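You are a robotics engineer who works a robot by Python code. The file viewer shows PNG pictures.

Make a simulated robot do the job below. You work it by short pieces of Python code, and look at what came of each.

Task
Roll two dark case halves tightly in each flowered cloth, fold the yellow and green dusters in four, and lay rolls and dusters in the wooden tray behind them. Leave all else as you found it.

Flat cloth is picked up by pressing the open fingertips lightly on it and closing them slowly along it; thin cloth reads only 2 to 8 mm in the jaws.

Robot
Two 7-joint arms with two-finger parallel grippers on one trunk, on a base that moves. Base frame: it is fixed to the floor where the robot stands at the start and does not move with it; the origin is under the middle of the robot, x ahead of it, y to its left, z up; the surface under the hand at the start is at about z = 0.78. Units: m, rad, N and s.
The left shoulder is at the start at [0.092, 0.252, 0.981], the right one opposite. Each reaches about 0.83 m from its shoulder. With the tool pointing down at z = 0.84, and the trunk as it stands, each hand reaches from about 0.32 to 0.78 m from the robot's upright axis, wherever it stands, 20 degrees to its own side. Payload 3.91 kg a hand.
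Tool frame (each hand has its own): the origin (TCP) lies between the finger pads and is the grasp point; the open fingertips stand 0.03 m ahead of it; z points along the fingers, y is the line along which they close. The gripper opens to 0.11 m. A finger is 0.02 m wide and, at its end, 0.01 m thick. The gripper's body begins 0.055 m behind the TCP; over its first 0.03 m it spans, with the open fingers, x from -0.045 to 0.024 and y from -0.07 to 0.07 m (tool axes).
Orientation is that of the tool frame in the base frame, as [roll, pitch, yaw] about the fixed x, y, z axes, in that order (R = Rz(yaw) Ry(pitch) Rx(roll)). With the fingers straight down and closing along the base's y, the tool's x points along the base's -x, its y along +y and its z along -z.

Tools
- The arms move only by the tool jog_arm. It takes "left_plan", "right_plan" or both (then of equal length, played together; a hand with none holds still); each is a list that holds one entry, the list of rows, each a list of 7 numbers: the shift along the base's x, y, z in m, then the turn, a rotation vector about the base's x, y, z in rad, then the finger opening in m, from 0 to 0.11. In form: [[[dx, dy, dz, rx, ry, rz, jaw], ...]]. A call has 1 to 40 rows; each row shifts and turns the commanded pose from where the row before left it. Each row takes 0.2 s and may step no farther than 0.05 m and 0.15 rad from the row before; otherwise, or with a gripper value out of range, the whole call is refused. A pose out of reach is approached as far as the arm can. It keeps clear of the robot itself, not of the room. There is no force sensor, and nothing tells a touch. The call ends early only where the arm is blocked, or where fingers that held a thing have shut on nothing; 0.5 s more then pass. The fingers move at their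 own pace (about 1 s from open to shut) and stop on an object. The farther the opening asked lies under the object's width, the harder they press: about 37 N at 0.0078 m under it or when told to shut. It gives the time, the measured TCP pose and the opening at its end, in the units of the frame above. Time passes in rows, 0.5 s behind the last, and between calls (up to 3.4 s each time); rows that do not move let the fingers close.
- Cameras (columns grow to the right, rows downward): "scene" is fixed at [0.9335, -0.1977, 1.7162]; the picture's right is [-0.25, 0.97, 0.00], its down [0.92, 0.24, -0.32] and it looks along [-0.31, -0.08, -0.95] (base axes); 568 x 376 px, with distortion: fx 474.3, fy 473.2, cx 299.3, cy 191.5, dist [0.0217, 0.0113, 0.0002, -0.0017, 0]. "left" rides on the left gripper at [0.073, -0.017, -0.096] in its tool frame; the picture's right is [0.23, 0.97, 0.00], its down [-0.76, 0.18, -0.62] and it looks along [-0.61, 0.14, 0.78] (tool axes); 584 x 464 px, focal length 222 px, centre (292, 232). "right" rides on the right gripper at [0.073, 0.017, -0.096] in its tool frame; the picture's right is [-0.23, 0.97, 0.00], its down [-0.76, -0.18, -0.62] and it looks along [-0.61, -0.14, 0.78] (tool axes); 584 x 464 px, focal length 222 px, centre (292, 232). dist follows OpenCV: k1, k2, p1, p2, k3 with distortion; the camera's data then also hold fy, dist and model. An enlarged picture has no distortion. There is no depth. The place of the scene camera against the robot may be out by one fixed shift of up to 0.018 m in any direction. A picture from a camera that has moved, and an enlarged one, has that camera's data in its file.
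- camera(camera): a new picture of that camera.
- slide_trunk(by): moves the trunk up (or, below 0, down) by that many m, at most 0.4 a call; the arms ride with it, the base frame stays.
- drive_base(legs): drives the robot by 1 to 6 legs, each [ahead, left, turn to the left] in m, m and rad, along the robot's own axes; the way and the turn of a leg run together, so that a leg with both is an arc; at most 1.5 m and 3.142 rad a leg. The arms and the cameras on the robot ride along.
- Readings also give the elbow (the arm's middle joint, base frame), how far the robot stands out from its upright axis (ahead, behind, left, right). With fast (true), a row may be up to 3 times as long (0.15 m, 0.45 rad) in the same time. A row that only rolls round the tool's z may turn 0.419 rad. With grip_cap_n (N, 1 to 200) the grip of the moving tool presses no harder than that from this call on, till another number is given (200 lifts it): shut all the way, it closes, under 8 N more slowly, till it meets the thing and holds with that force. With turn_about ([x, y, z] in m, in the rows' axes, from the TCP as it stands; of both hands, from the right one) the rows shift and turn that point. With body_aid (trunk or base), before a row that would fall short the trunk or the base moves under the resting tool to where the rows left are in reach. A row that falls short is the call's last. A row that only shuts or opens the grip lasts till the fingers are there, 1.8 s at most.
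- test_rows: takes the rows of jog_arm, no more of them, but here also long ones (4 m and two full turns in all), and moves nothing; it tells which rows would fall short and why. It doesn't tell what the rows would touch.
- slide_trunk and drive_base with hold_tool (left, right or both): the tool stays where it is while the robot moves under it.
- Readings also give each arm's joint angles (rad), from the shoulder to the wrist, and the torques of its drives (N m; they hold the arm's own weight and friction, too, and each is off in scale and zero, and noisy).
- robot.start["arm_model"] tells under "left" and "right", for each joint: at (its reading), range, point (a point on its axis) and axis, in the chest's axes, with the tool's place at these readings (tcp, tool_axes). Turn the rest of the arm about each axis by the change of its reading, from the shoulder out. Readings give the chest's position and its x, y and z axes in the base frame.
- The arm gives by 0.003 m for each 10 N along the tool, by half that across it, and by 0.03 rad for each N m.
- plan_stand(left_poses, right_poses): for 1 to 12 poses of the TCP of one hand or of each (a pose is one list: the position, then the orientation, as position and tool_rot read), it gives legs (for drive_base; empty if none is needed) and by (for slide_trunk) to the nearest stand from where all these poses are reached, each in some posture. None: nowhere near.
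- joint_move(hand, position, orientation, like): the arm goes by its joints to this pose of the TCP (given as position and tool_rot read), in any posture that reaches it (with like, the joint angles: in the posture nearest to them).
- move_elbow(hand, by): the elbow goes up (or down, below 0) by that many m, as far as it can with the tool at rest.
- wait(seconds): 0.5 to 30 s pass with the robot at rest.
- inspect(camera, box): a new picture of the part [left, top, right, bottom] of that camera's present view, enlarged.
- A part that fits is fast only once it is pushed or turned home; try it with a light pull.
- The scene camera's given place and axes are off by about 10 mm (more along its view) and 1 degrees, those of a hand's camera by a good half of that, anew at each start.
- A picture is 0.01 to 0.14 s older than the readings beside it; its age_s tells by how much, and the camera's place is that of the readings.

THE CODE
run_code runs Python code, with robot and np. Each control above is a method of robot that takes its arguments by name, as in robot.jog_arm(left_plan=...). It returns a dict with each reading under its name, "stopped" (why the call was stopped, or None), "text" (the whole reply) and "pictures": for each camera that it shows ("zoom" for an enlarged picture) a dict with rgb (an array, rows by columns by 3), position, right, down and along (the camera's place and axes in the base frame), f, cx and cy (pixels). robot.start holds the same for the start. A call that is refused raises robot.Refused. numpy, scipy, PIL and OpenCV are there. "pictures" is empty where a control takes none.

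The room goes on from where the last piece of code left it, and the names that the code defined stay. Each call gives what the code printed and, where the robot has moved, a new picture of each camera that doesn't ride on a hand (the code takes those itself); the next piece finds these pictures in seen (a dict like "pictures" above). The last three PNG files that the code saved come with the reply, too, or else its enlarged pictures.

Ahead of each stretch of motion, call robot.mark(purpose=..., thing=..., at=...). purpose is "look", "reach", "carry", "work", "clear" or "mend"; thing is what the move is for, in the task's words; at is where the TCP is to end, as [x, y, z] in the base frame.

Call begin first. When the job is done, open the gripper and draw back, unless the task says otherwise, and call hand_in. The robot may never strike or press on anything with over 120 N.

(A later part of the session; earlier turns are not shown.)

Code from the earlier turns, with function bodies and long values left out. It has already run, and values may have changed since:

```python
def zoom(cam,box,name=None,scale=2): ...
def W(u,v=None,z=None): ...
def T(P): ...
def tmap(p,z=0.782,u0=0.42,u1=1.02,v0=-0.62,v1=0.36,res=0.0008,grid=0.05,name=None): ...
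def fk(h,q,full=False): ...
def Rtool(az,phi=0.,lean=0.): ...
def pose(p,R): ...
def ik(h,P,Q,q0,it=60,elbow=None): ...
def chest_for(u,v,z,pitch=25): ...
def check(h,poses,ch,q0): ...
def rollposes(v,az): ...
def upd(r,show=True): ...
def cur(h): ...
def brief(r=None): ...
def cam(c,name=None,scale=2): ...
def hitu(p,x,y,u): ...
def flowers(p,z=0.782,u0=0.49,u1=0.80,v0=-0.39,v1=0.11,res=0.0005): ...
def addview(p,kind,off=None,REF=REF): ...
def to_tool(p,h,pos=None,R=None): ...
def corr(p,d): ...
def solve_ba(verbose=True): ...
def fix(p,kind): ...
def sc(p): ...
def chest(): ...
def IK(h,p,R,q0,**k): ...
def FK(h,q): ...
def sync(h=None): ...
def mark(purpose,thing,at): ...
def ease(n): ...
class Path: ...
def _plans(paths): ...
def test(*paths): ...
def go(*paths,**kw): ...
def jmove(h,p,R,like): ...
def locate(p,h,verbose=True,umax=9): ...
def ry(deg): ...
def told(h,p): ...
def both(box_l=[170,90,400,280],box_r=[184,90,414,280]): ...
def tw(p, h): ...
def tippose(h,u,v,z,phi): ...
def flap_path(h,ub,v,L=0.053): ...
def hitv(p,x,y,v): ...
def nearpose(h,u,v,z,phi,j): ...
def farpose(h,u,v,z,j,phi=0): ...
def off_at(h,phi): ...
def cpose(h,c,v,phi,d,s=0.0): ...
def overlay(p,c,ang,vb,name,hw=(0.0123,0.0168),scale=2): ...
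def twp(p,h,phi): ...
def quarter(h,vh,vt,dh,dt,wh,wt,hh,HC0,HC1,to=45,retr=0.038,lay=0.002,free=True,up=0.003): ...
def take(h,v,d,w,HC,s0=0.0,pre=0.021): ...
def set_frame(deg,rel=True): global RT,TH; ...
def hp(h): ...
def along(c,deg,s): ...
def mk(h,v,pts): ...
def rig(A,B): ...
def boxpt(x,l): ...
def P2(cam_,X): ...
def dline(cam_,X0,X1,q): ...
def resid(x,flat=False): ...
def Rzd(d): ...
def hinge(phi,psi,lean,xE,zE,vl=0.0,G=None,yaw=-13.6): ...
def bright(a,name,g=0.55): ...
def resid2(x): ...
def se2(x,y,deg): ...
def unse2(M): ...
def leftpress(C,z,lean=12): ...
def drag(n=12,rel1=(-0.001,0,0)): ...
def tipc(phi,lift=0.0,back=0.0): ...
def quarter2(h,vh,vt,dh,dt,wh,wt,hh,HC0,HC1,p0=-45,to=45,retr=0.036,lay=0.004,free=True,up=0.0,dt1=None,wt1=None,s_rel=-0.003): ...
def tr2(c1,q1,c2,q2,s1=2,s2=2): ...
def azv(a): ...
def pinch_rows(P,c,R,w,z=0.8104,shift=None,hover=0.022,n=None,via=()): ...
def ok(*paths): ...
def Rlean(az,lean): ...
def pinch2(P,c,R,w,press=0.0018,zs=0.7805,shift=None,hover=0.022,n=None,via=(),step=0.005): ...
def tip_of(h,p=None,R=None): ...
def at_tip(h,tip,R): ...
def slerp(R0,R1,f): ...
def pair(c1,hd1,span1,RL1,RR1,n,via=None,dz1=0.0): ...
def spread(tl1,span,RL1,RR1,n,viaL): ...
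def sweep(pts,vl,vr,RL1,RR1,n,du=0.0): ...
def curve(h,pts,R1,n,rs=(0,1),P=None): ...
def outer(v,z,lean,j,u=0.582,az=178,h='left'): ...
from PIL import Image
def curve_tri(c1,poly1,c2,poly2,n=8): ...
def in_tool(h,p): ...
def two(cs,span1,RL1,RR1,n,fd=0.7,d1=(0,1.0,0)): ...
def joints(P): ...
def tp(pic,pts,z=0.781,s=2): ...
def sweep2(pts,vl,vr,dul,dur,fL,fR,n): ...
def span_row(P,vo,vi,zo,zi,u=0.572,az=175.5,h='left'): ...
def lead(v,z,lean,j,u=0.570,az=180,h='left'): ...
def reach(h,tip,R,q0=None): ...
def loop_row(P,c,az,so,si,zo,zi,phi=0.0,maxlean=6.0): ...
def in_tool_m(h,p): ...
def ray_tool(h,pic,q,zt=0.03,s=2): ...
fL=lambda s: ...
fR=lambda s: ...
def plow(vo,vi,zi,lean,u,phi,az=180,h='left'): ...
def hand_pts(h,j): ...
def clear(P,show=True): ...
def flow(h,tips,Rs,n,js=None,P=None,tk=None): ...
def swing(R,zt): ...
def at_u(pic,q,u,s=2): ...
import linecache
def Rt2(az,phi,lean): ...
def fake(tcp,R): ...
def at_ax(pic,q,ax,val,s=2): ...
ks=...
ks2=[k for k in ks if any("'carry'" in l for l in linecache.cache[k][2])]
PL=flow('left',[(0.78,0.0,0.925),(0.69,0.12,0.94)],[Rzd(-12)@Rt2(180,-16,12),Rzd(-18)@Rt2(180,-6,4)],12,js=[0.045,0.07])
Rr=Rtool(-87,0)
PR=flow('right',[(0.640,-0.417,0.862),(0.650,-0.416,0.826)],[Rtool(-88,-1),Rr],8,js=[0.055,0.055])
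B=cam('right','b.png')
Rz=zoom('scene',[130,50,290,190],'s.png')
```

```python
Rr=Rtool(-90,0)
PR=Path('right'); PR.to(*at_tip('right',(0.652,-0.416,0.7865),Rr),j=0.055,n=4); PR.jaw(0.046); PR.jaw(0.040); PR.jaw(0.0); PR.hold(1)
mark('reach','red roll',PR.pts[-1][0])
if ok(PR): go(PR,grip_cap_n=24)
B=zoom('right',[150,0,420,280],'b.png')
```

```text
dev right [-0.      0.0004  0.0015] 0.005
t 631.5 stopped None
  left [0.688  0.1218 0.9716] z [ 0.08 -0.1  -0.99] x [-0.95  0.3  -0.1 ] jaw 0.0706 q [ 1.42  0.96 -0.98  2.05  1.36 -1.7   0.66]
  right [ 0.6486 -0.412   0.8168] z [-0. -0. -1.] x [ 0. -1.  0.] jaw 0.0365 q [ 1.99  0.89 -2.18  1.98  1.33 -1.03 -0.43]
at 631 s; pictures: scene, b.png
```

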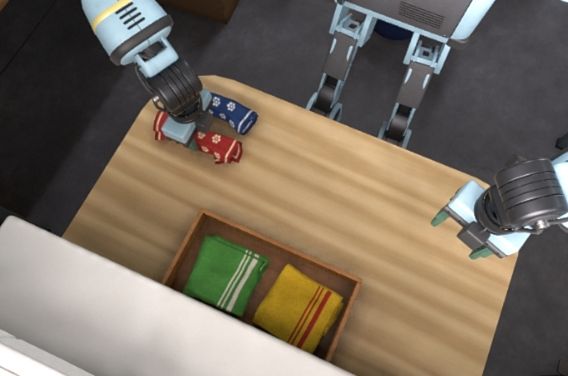

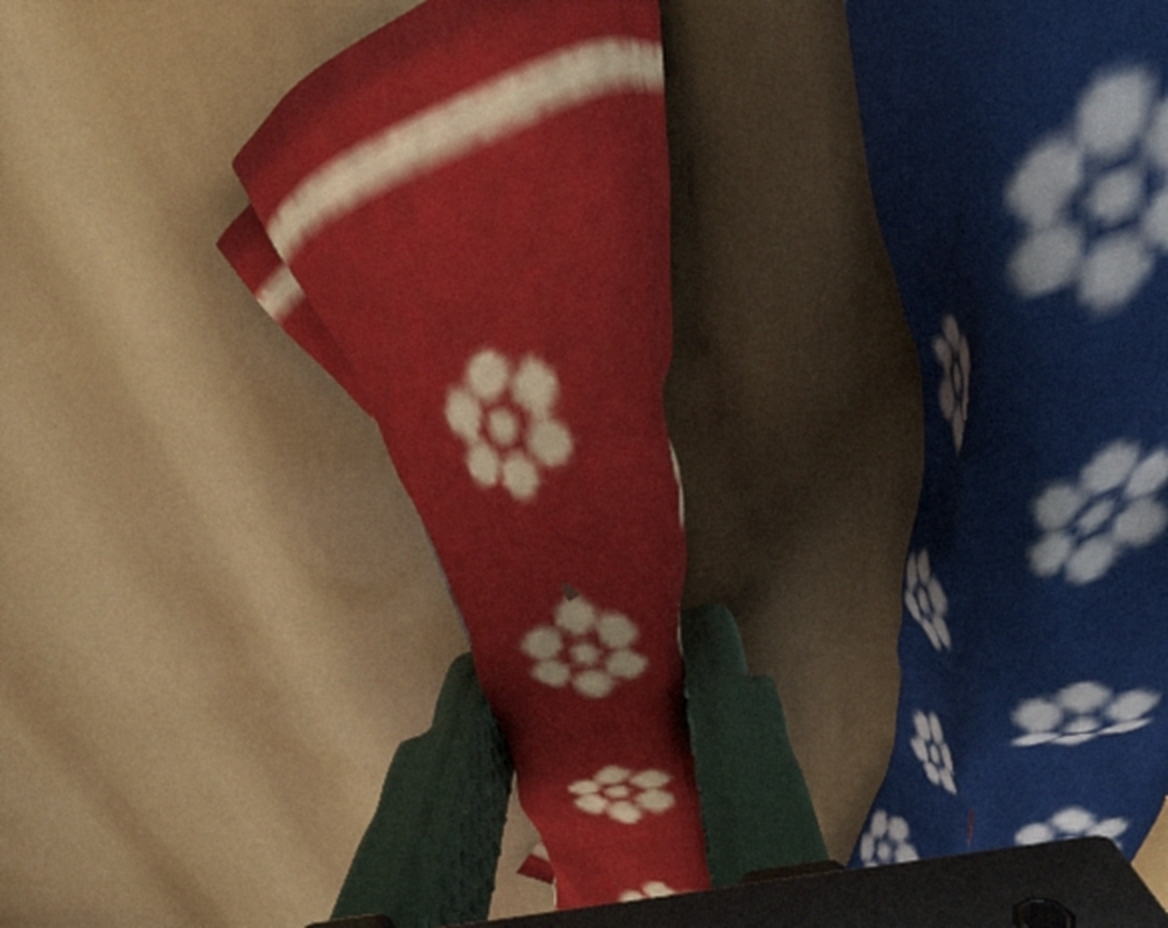

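```python
keys=[((0.657,-0.412,0.835),-2),((0.715,-0.355,0.895),-10),((0.83,-0.24,0.905),-20),((0.915,-0.175,0.892),-24),((0.934,-0.165,0.868),-24)]
P=flow('right',[k[0] for k in keys],[Rtool(-90,k[1]) for k in keys],21)
r=clear(P); mark('carry','red roll',P.pts[-1][0])
if ok(P):
    go(P)
    B=cam('right','b.png'); Sz=zoom('scene',[155,205,375,365],'s.png'); bright(Sz,'s.png',0.7)
```

```text
{'table/f': (0.0224, 0), 'sill/b': (0.0222, 19), 'far/f': (0.0426, 20)} wrist-shoulder 0.337 0.571
  dev right [-0.0022  0.0007  0.0006] 0.008
t 636.2 stopped None
  left [0.6878 0.1216 0.972 ] z [ 0.08 -0.1  -0.99] x [-0.95  0.3  -0.1 ] jaw 0.0706 q [ 1.44  0.97 -1.    2.05  1.37 -1.69  0.66]
  right [ 0.9162 -0.1607  0.8948] z [ 0.4   0.   -0.92] x [ 0. -1. -0.] jaw 0.0363 q [ 1.9  -0.01 -1.9   0.85  1.4  -1.03 -0.59]
at 637 s; pictures: scene, b.png, s.png
```

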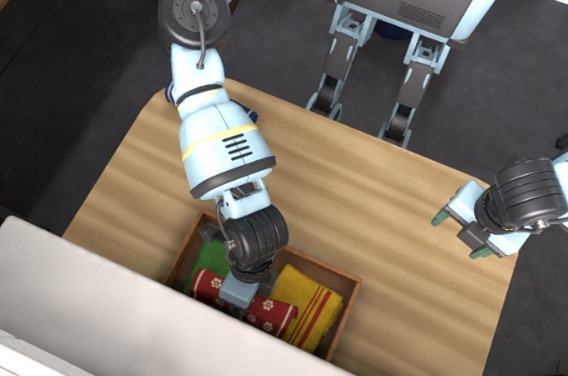

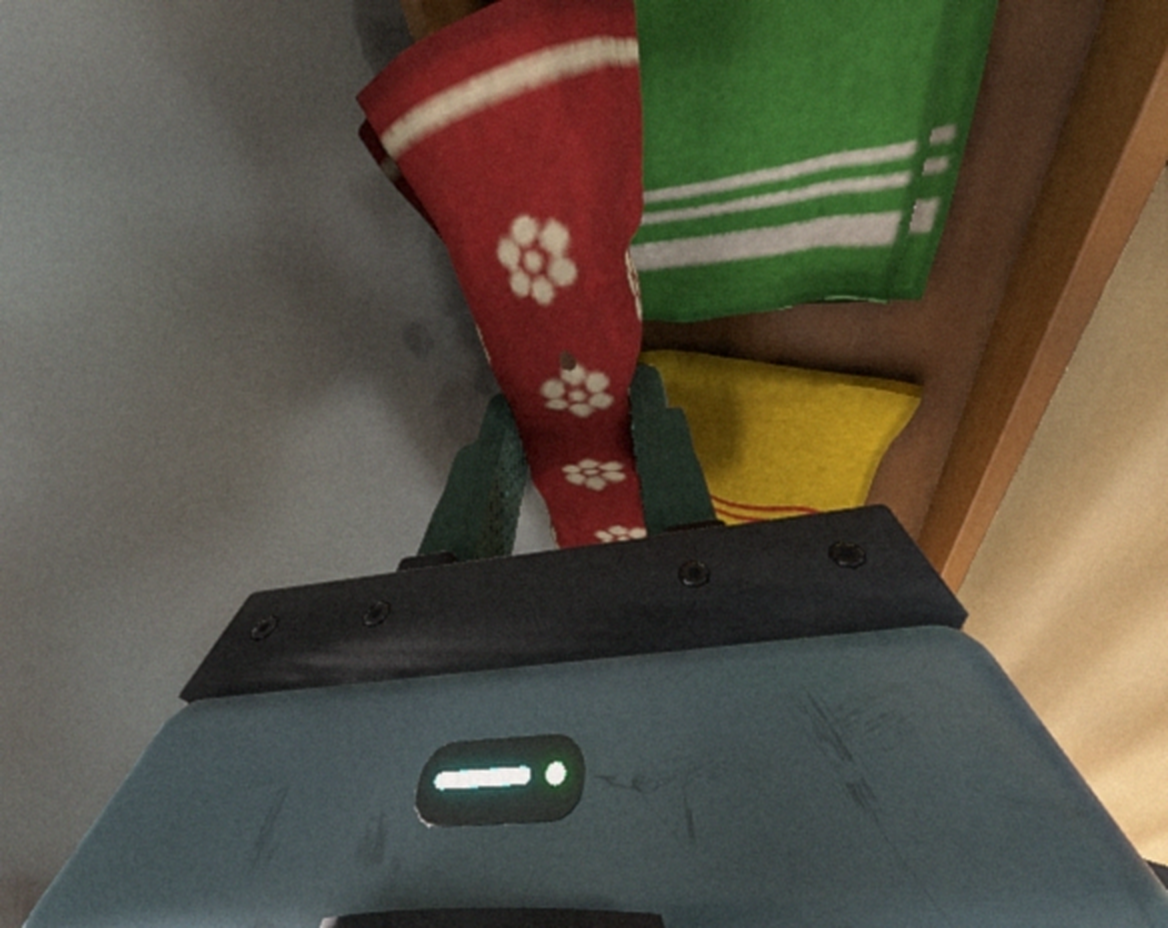

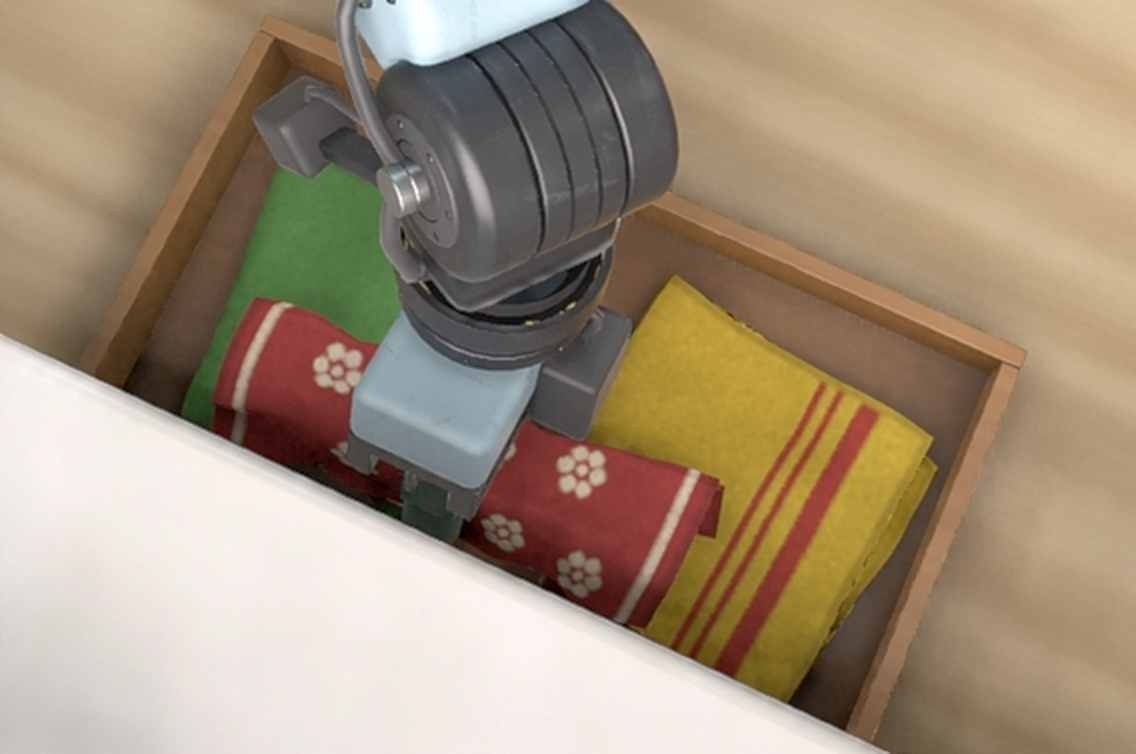

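```python
P=Path('right')
for u_,z_,ph in ((0.932,0.856,-24),(0.927,0.841,-23),(0.921,0.828,-21),(0.915,0.817,-19),(0.910,0.809,-17),(0.907,0.8045,-16),(0.906,0.802,-15.5)): P.add(*at_tip('right',(u_,-0.165,z_),Rtool(-90,ph)))
r=clear(P); mark('carry','red roll',P.pts[-1][0])
if ok(P):
    go(P)
    B=cam('right','b.png'); Sz=zoom('scene',[155,205,375,365],'s.png'); bright(Sz,'s.png',0.7)
```

```text
{'table/f': (0.0204, 6), 'sill/b': (0.032, 0), 'near/b': (0.0368, 6), 'far/f': (0.0279, 1)} wrist-shoulder 0.572 0.587
  dev right [-0.0014  0.0006  0.0004] 0.002
t 638.5 stopped None
  left [0.6878 0.1216 0.9718] z [ 0.08 -0.1  -0.99] x [-0.95  0.3  -0.1 ] jaw 0.0706 q [ 1.44  0.97 -1.    2.05  1.36 -1.69  0.66]
  right [ 0.8932 -0.1608  0.8301] z [ 0.27 -0.   -0.96] x [-0. -1.  0.] jaw 0.0363 q [ 1.77 -0.08 -1.89  0.67  1.48 -1.05 -0.72]
at 639 s; pictures: scene, b.png, s.png
```

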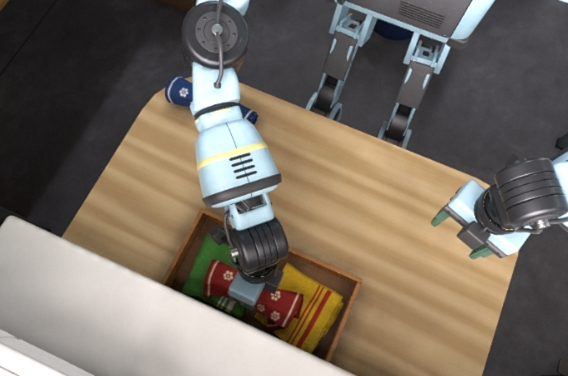

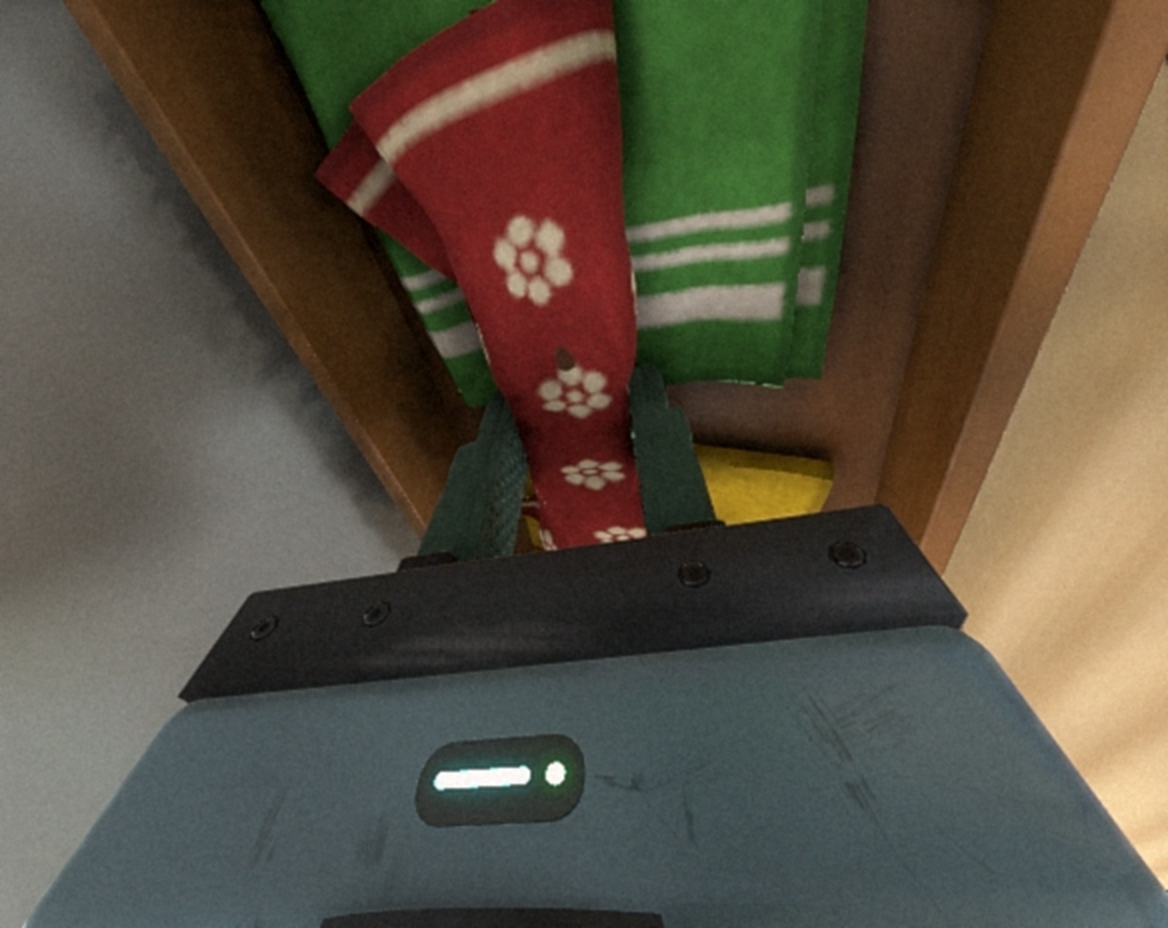

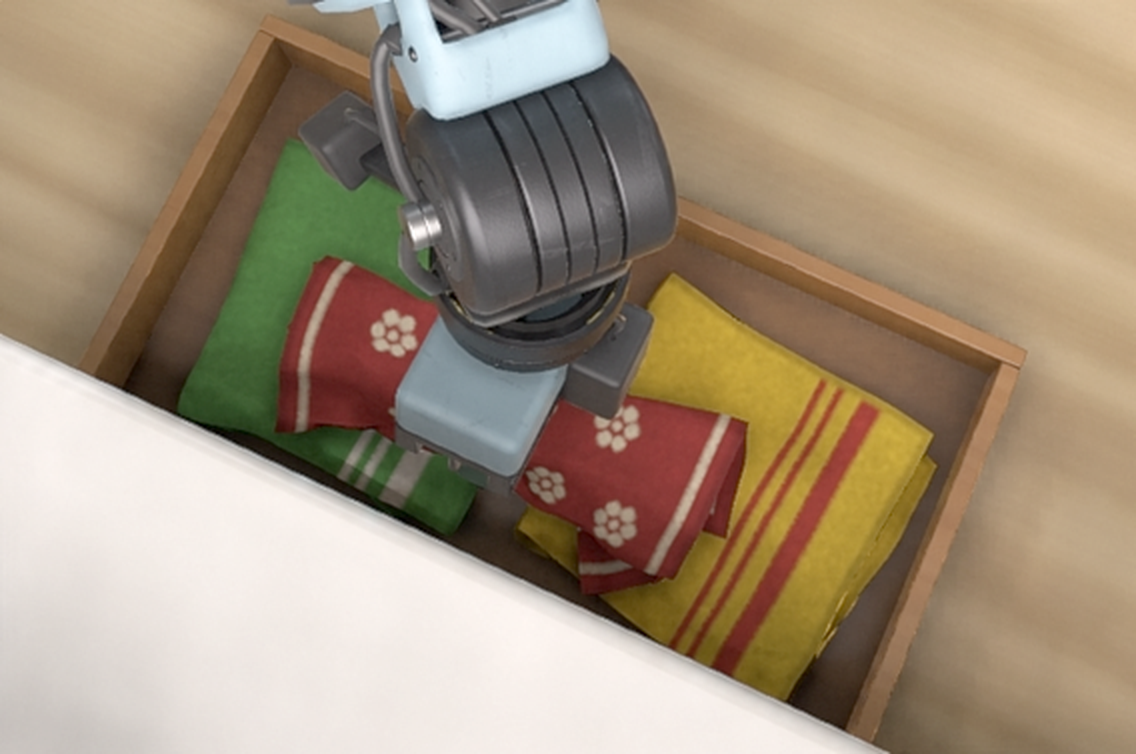

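```python
P=Path('right'); R_=Rtool(-90,-15)
P.add(*at_tip('right',(0.906,-0.165,0.7995),R_)); P.add(*at_tip('right',(0.906,-0.165,0.7995),R_),j=0.041); P.add(*at_tip('right',(0.9065,-0.165,0.801),R_),j=0.047); P.add(*at_tip('right',(0.907,-0.165,0.803),R_),j=0.052); P.hold(1)
P.add(*at_tip('right',(0.905,-0.165,0.812),R_)); P.add(*at_tip('right',(0.901,-0.165,0.828),R_)); P.add(*at_tip('right',(0.895,-0.166,0.848),R_))
mark('clear','red roll',P.pts[-1][0]); n0=len(P.pts)
flow('right',[(0.865,-0.19,0.885),(0.74,-0.31,0.905),(0.61,-0.40,0.878),(0.572,-0.416,0.848)],[Rtool(-90,-14),Rtool(-90,-8),Rtool(-90,-2),Rtool(-90,0)],18,js=[0.052,0.054,0.056,0.056],P=P)
clear(P)
if ok(P):
    go(P)
    B=cam('right','b.png'); Sz=zoom('scene',[155,205,375,365],'s.png'); bright(Sz,'s.png',0.7)
```

```text
{'table/f': (0.0126, 1), 'sill/b': (0.0401, 5), 'near/b': (0.0356, 0), 'far/f': (0.0176, 3)} wrist-shoulder 0.265 0.589
  dev right [-0.002   0.0003  0.    ] 0.004
t 644.9 stopped None
  left [0.6877 0.1214 0.9721] z [ 0.08 -0.1  -0.99] x [-0.95  0.3  -0.1 ] jaw 0.0706 q [ 1.44  0.97 -1.    2.05  1.36 -1.69  0.66]
  right [ 0.5666 -0.4121  0.8768] z [ 0.  0. -1.] x [-0. -1. -0.] jaw 0.0552 q [ 2.05  1.1  -2.12  2.35  1.26 -1.21 -0.28]
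at 645 s; pictures: scene, b.png, s.png
```

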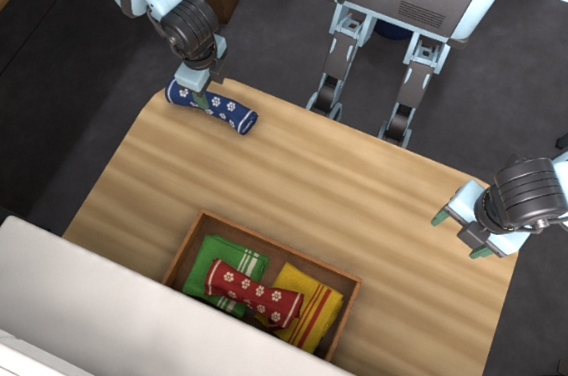

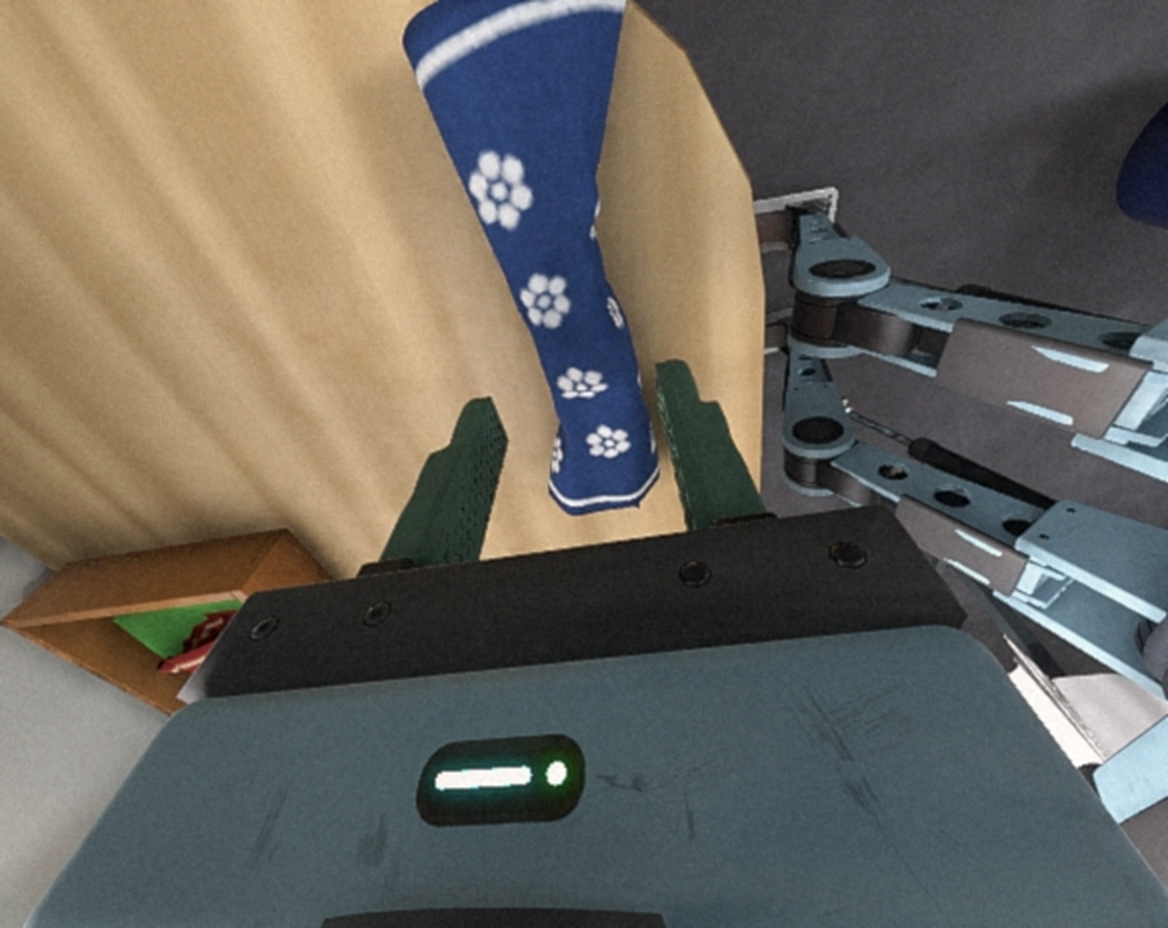

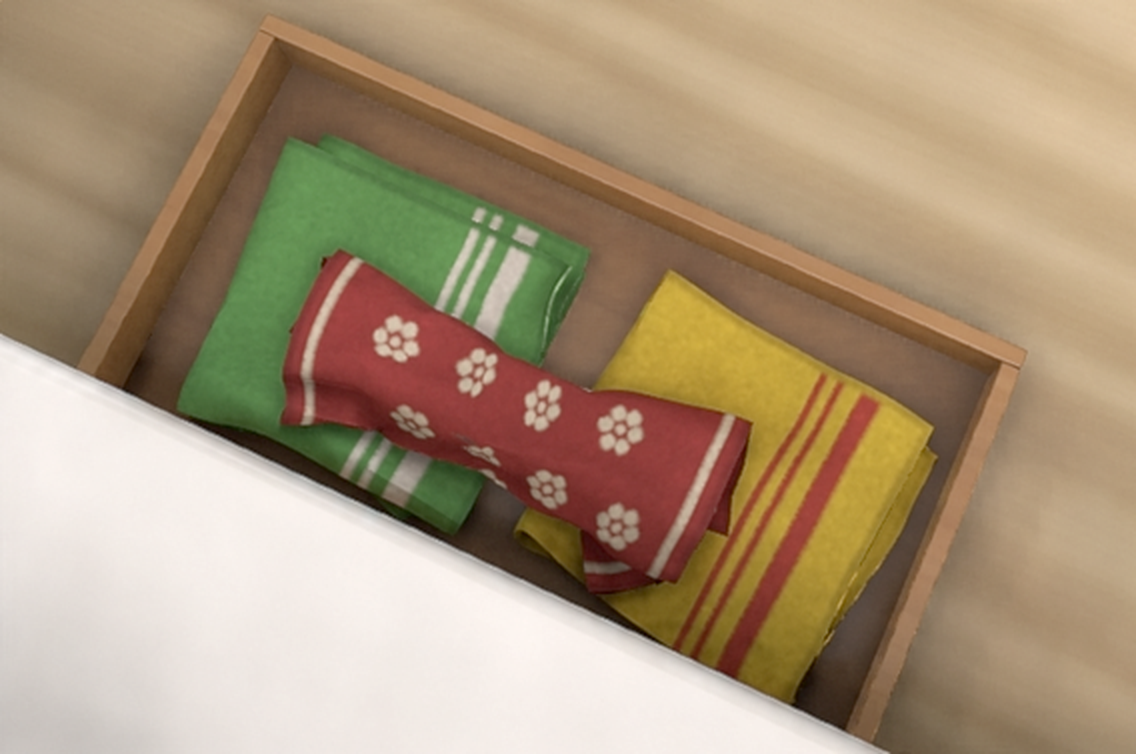

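```python
print('red near edge',tp(Sz,[(340,250),(440,312),(545,365),(600,392),(750,422)],0.812),'far',tp(Sz,[(285,425),(390,440),(490,480),(580,530),(668,582)],0.805),'rim',tp(Sz,[(277,38),(1003,367)],0.833))
print('blue',tp(B,[(535,340),(628,320),(552,400),(642,385)],0.808))
PR=Path('right'); PR.to(*at_tip('right',(0.572,-0.416,0.7875),Rr),j=0.052,n=5); PR.jaw(0.042); PR.jaw(0.033); PR.jaw(0.0); PR.hold(1)
mark('reach','blue roll',PR.pts[-1][0])
if ok(PR): go(PR,grip_cap_n=24)
B=zoom('right',[150,0,420,280],'b.png'); Rz=zoom('scene',[140,50,280,150],'s.png')
```

```text
red near edge [[ 0.8627 -0.2521  0.812 ]
 [ 0.8686 -0.2036  0.812 ]
 [ 0.8703 -0.1557  0.812 ]
 [ 0.871  -0.131   0.812 ]
 [ 0.8571 -0.0715  0.812 ]] far [[ 0.9339 -0.2413  0.805 ]
 [ 0.9219 -0.2002  0.805 ]
 [ 0.9195 -0.1569  0.805 ]
 [ 0.9223 -0.1159  0.805 ]
 [ 0.9259 -0.076   0.805 ]] rim [[ 0.7974 -0.3113  0.833 ]
 [ 0.7993  0.011   0.833 ]]
blue [[ 0.5838 -0.4207  0.808 ]
 [ 0.5472 -0.4202  0.808 ]
 [ 0.5846 -0.3933  0.808 ]
 [ 0.5461 -0.3917  0.808 ]]
t 647.8 stopped None
  left [0.6878 0.1216 0.9719] z [ 0.08 -0.1  -0.99] x [-0.95  0.3  -0.1 ] jaw 0.0706 q [ 1.44  0.97 -1.    2.05  1.36 -1.69  0.66]
  right [ 0.5673 -0.4118  0.8163] z [-0.  0. -1.] x [-0. -1. -0.] jaw 0.0272 q [ 1.92  1.03 -2.18  2.25  1.12 -1.1  -0.24]
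at 648 s; pictures: scene, b.png, s.png
```

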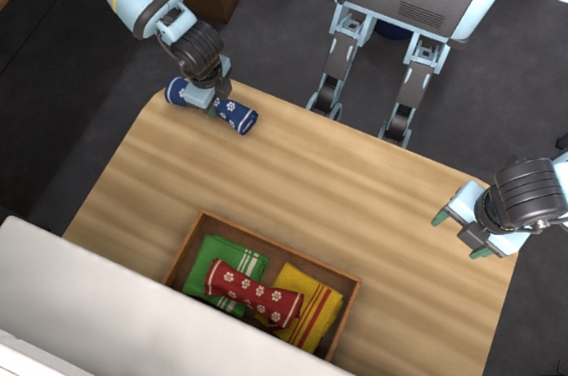

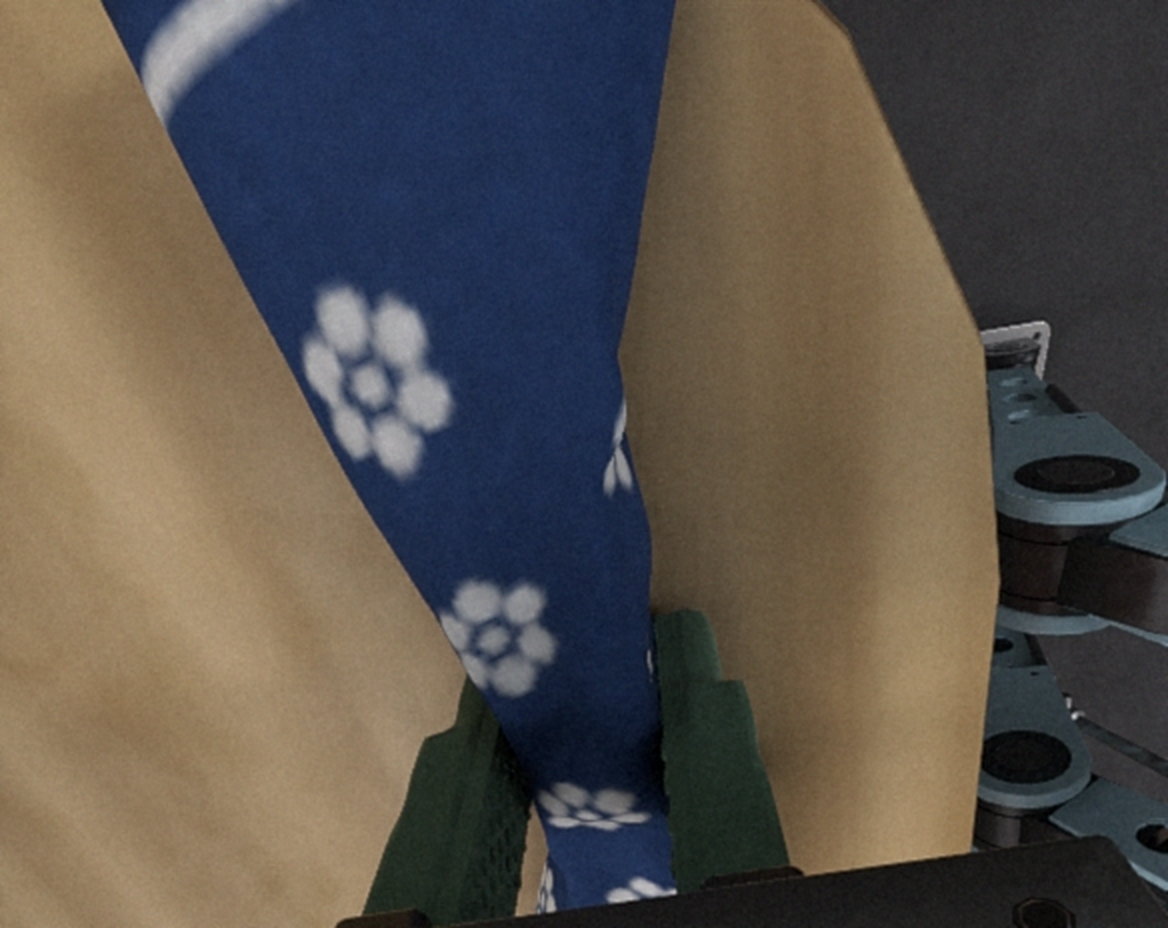

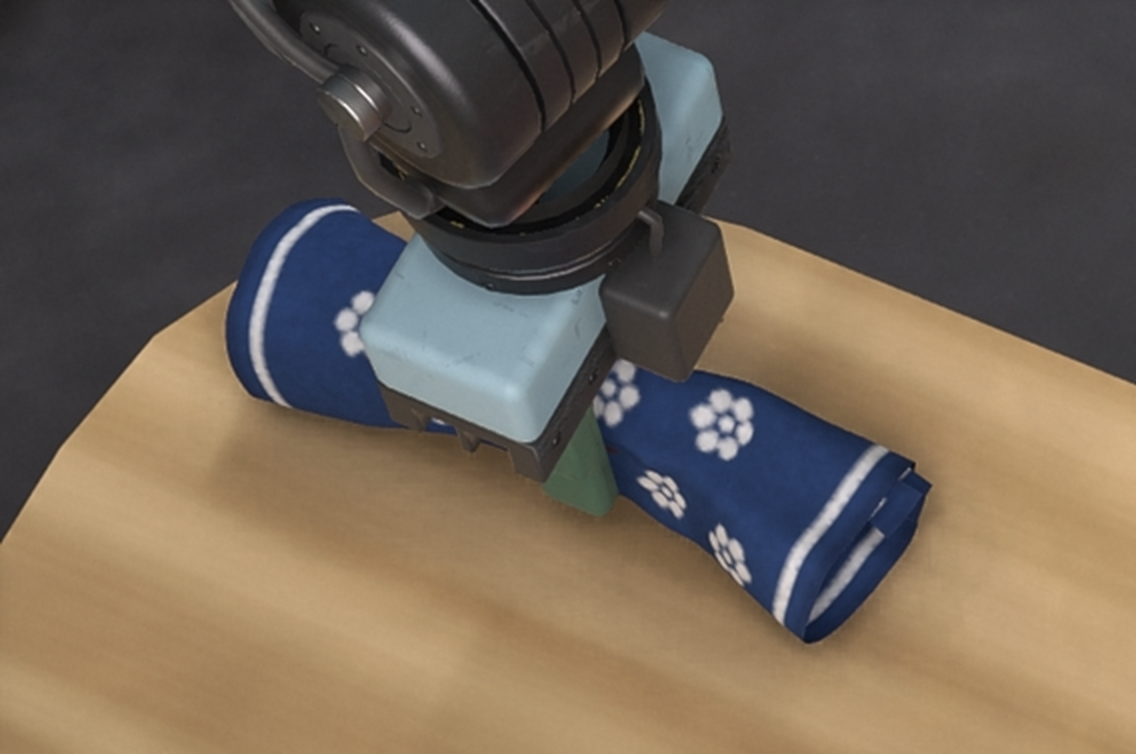

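```python
keys=[((0.580,-0.412,0.835),-2),((0.655,-0.35,0.895),-8),((0.775,-0.235,0.908),-14),((0.855,-0.172,0.895),-16),((0.870,-0.162,0.866),-16)]
P=flow('right',[k[0] for k in keys],[Rtool(-90,k[1]) for k in keys],20)
for u_,z_,ph in ((0.866,0.850,-15),(0.859,0.836,-12),(0.852,0.824,-8),(0.847,0.814,-4),(0.844,0.806,-1),(0.842,0.801,1),(0.842,0.799,2)): P.add(*at_tip('right',(u_,-0.162,z_),Rtool(-90,ph)))
r=clear(P); mark('carry','blue roll',P.pts[-1][0])
if ok(P):
    go(P)
    B=cam('right','b.png'); Sz=zoom('scene',[155,205,375,365],'s.png'); bright(Sz,'s.png',0.7)
```

```text
{'table/f': (0.0192, 26), 'sill/b': (0.034, 26), 'near/f': (0.0275, 25)} wrist-shoulder 0.268 0.589
  dev right [-0.002   0.0006  0.0006] 0.003
t 653.7 stopped None
  left [0.6878 0.1217 0.9718] z [ 0.08 -0.1  -0.99] x [-0.95  0.3  -0.1 ] jaw 0.0706 q [ 1.44  0.97 -1.    2.05  1.36 -1.69  0.66]
  right [ 0.8377 -0.1578  0.8284] z [-0.03  0.   -1.  ] x [ 0. -1. -0.] jaw 0.0272 q [ 1.74 -0.08 -1.78  0.66  1.62 -1.31 -0.83]
at 654 s; pictures: scene, b.png, s.png
```

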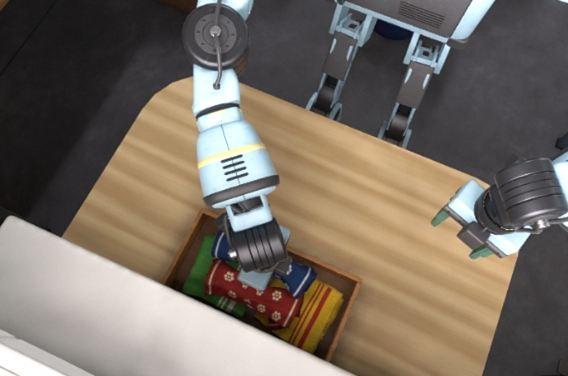

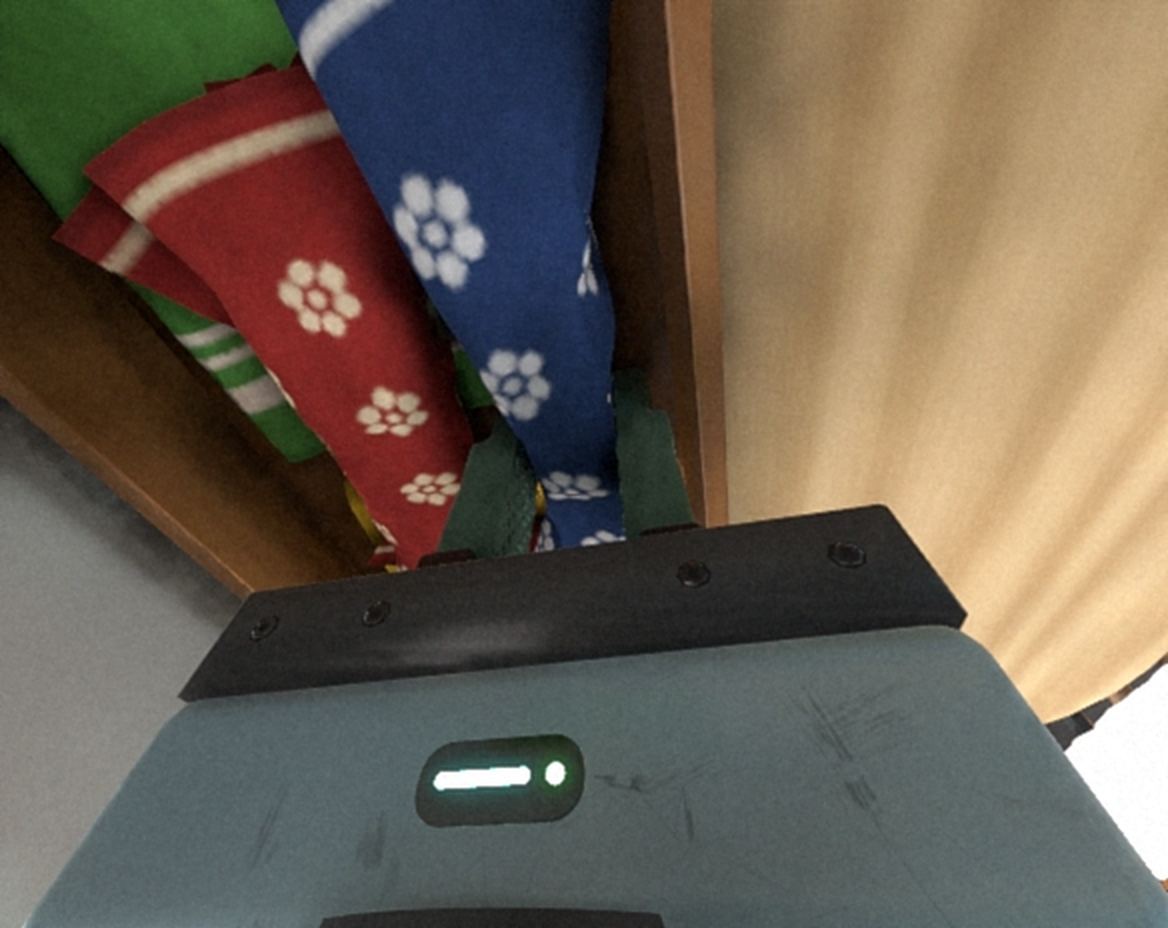

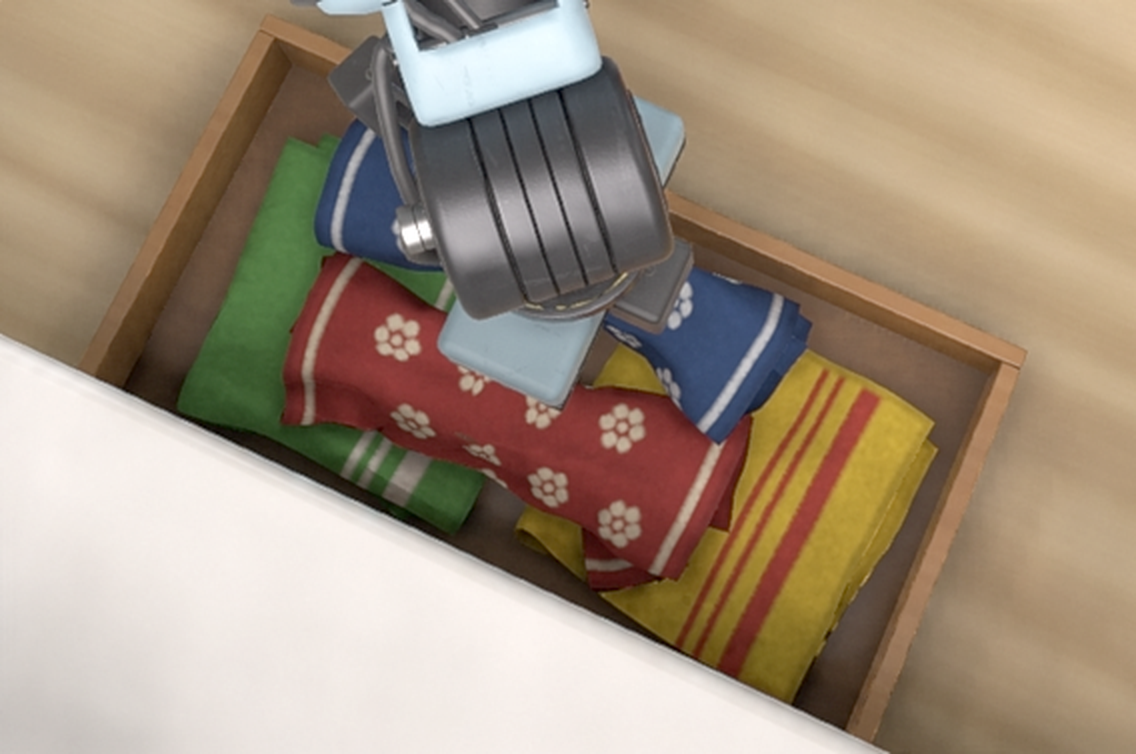

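```python
P=Path('right'); R_=Rtool(-90,2)
P.add(*at_tip('right',(0.842,-0.162,0.7965),R_)); P.hold(1); P.jaw(0.033); P.jaw(0.040); P.hold(1)
for z_,ph,j_ in ((0.803,2,0.04),(0.815,1,0.04),(0.832,0,0.041),(0.852,-2,0.048),(0.872,-5,0.056)): P.add(*at_tip('right',(0.842,-0.162,z_),Rtool(-90,ph)),j=j_)
flow('right',[(0.815,-0.215,0.90),(0.755,-0.33,0.915)],[Rtool(-90,-9),Rtool(-90,-12)],9,js=[0.065,0.07],P=P)
r=clear(P); mark('clear','blue roll',P.pts[-1][0])
if ok(P):
    go(P)
    B=cam('right','b.png'); Sz=zoom('scene',[155,205,375,365],'s.png'); bright(Sz,'s.png',0.7)
```

```text
{'table/f': (0.016, 3), 'sill/b': (0.034, 5), 'near/f': (0.0081, 4)} wrist-shoulder 0.385 0.589
  dev right [-0.0017  0.0008  0.0005] 0.002
t 658.5 stopped None
  left [0.6877 0.1216 0.9719] z [ 0.08 -0.1  -0.99] x [-0.95  0.3  -0.1 ] jaw 0.0706 q [ 1.44  0.97 -1.    2.05  1.37 -1.69  0.66]
  right [ 0.7437 -0.3256  0.9436] z [ 0.21  0.   -0.98] x [ 0. -1.  0.] jaw 0.0706 q [ 2.08  0.7  -1.89  1.89  1.39 -1.24 -0.35]
at 659 s; pictures: scene, b.png, s.png
```

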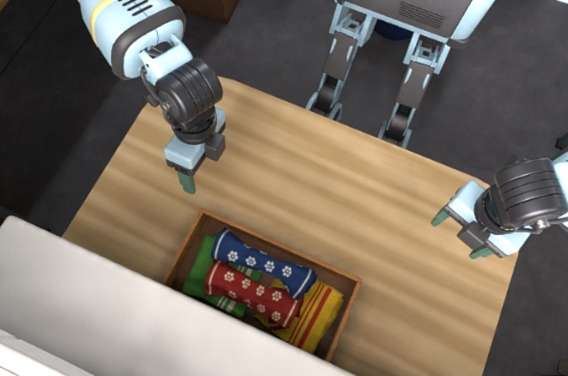

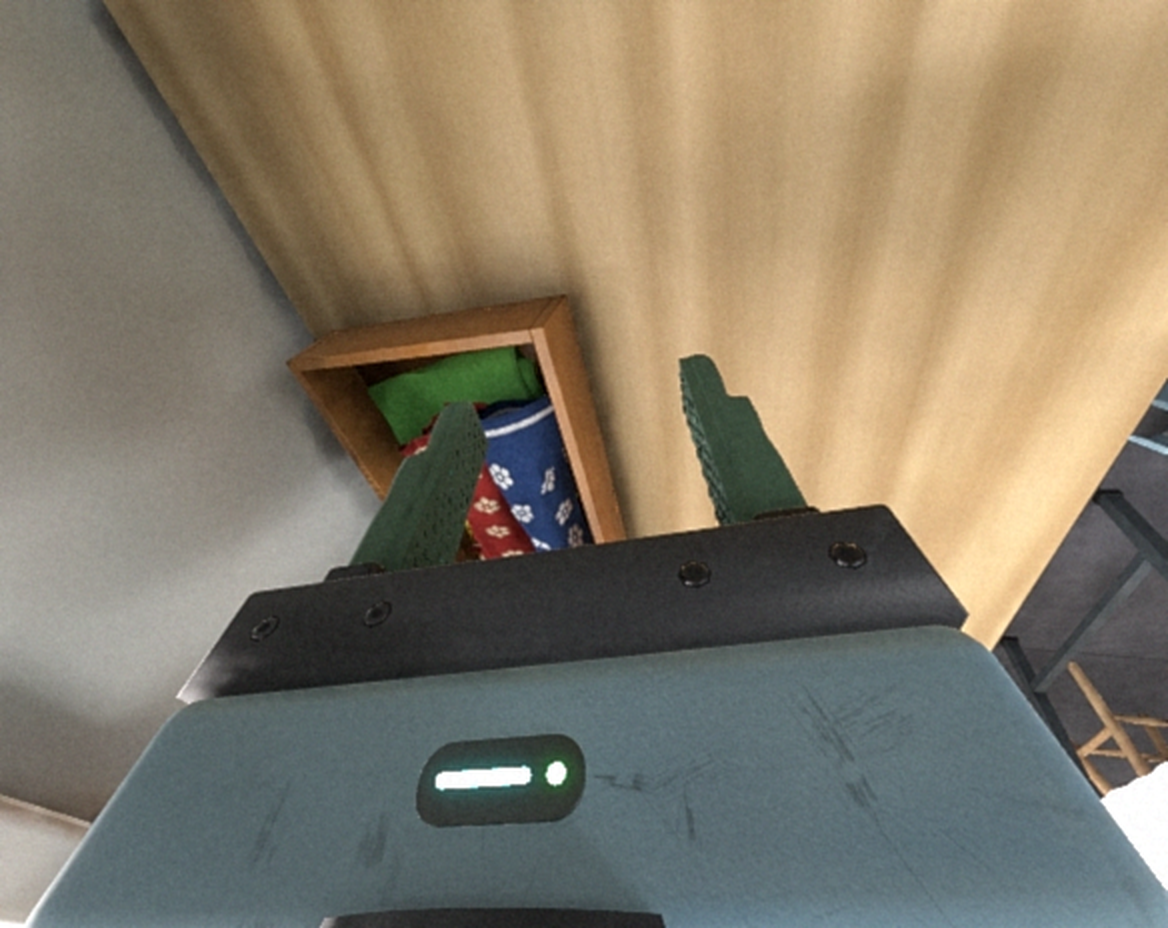

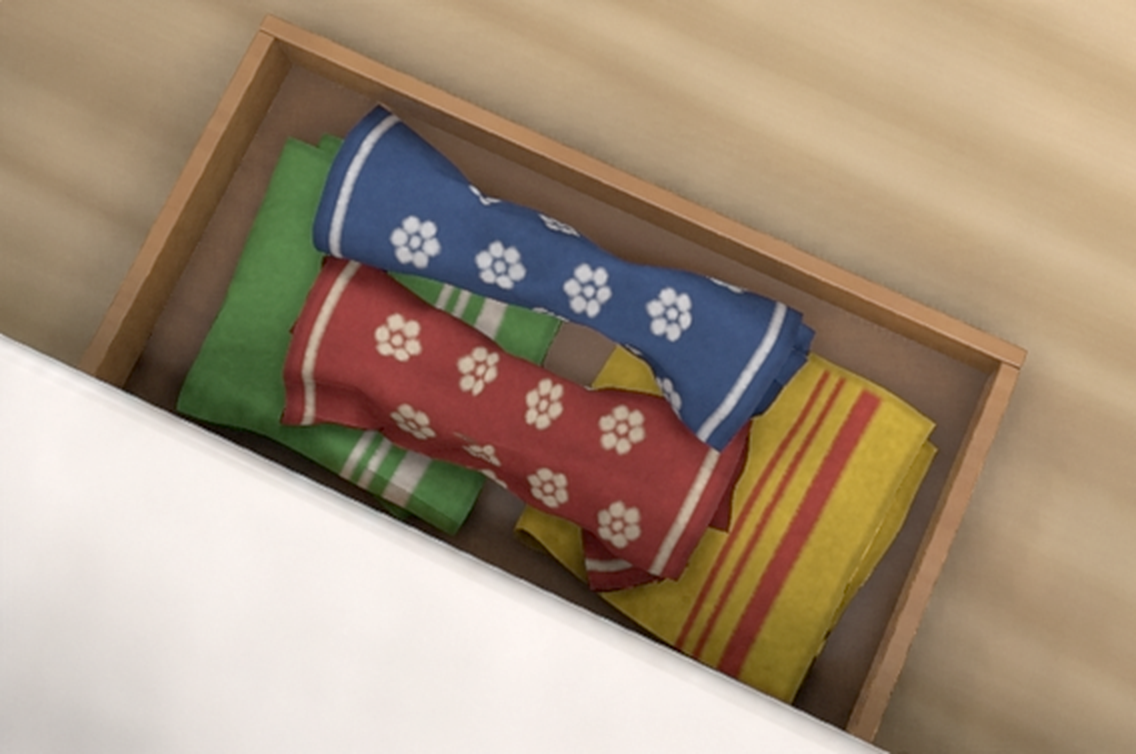

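```python
Bz=zoom('right',[170,160,320,290],'b.png'); bright(Bz,'b.png',0.6)
Sz=zoom('scene',[195,220,330,335],'s.png'); bright(Sz,'s.png',0.6)
S1=cam('scene'); S00=robot.start['pictures']['scene']
im=np.vstack([S00['rgb'],S1['rgb']]); Image.fromarray(im).resize((852,1128),Image.LANCZOS).save('a.png')
```

```text
at 659 s; pictures: b.png, s.png, a.png
```

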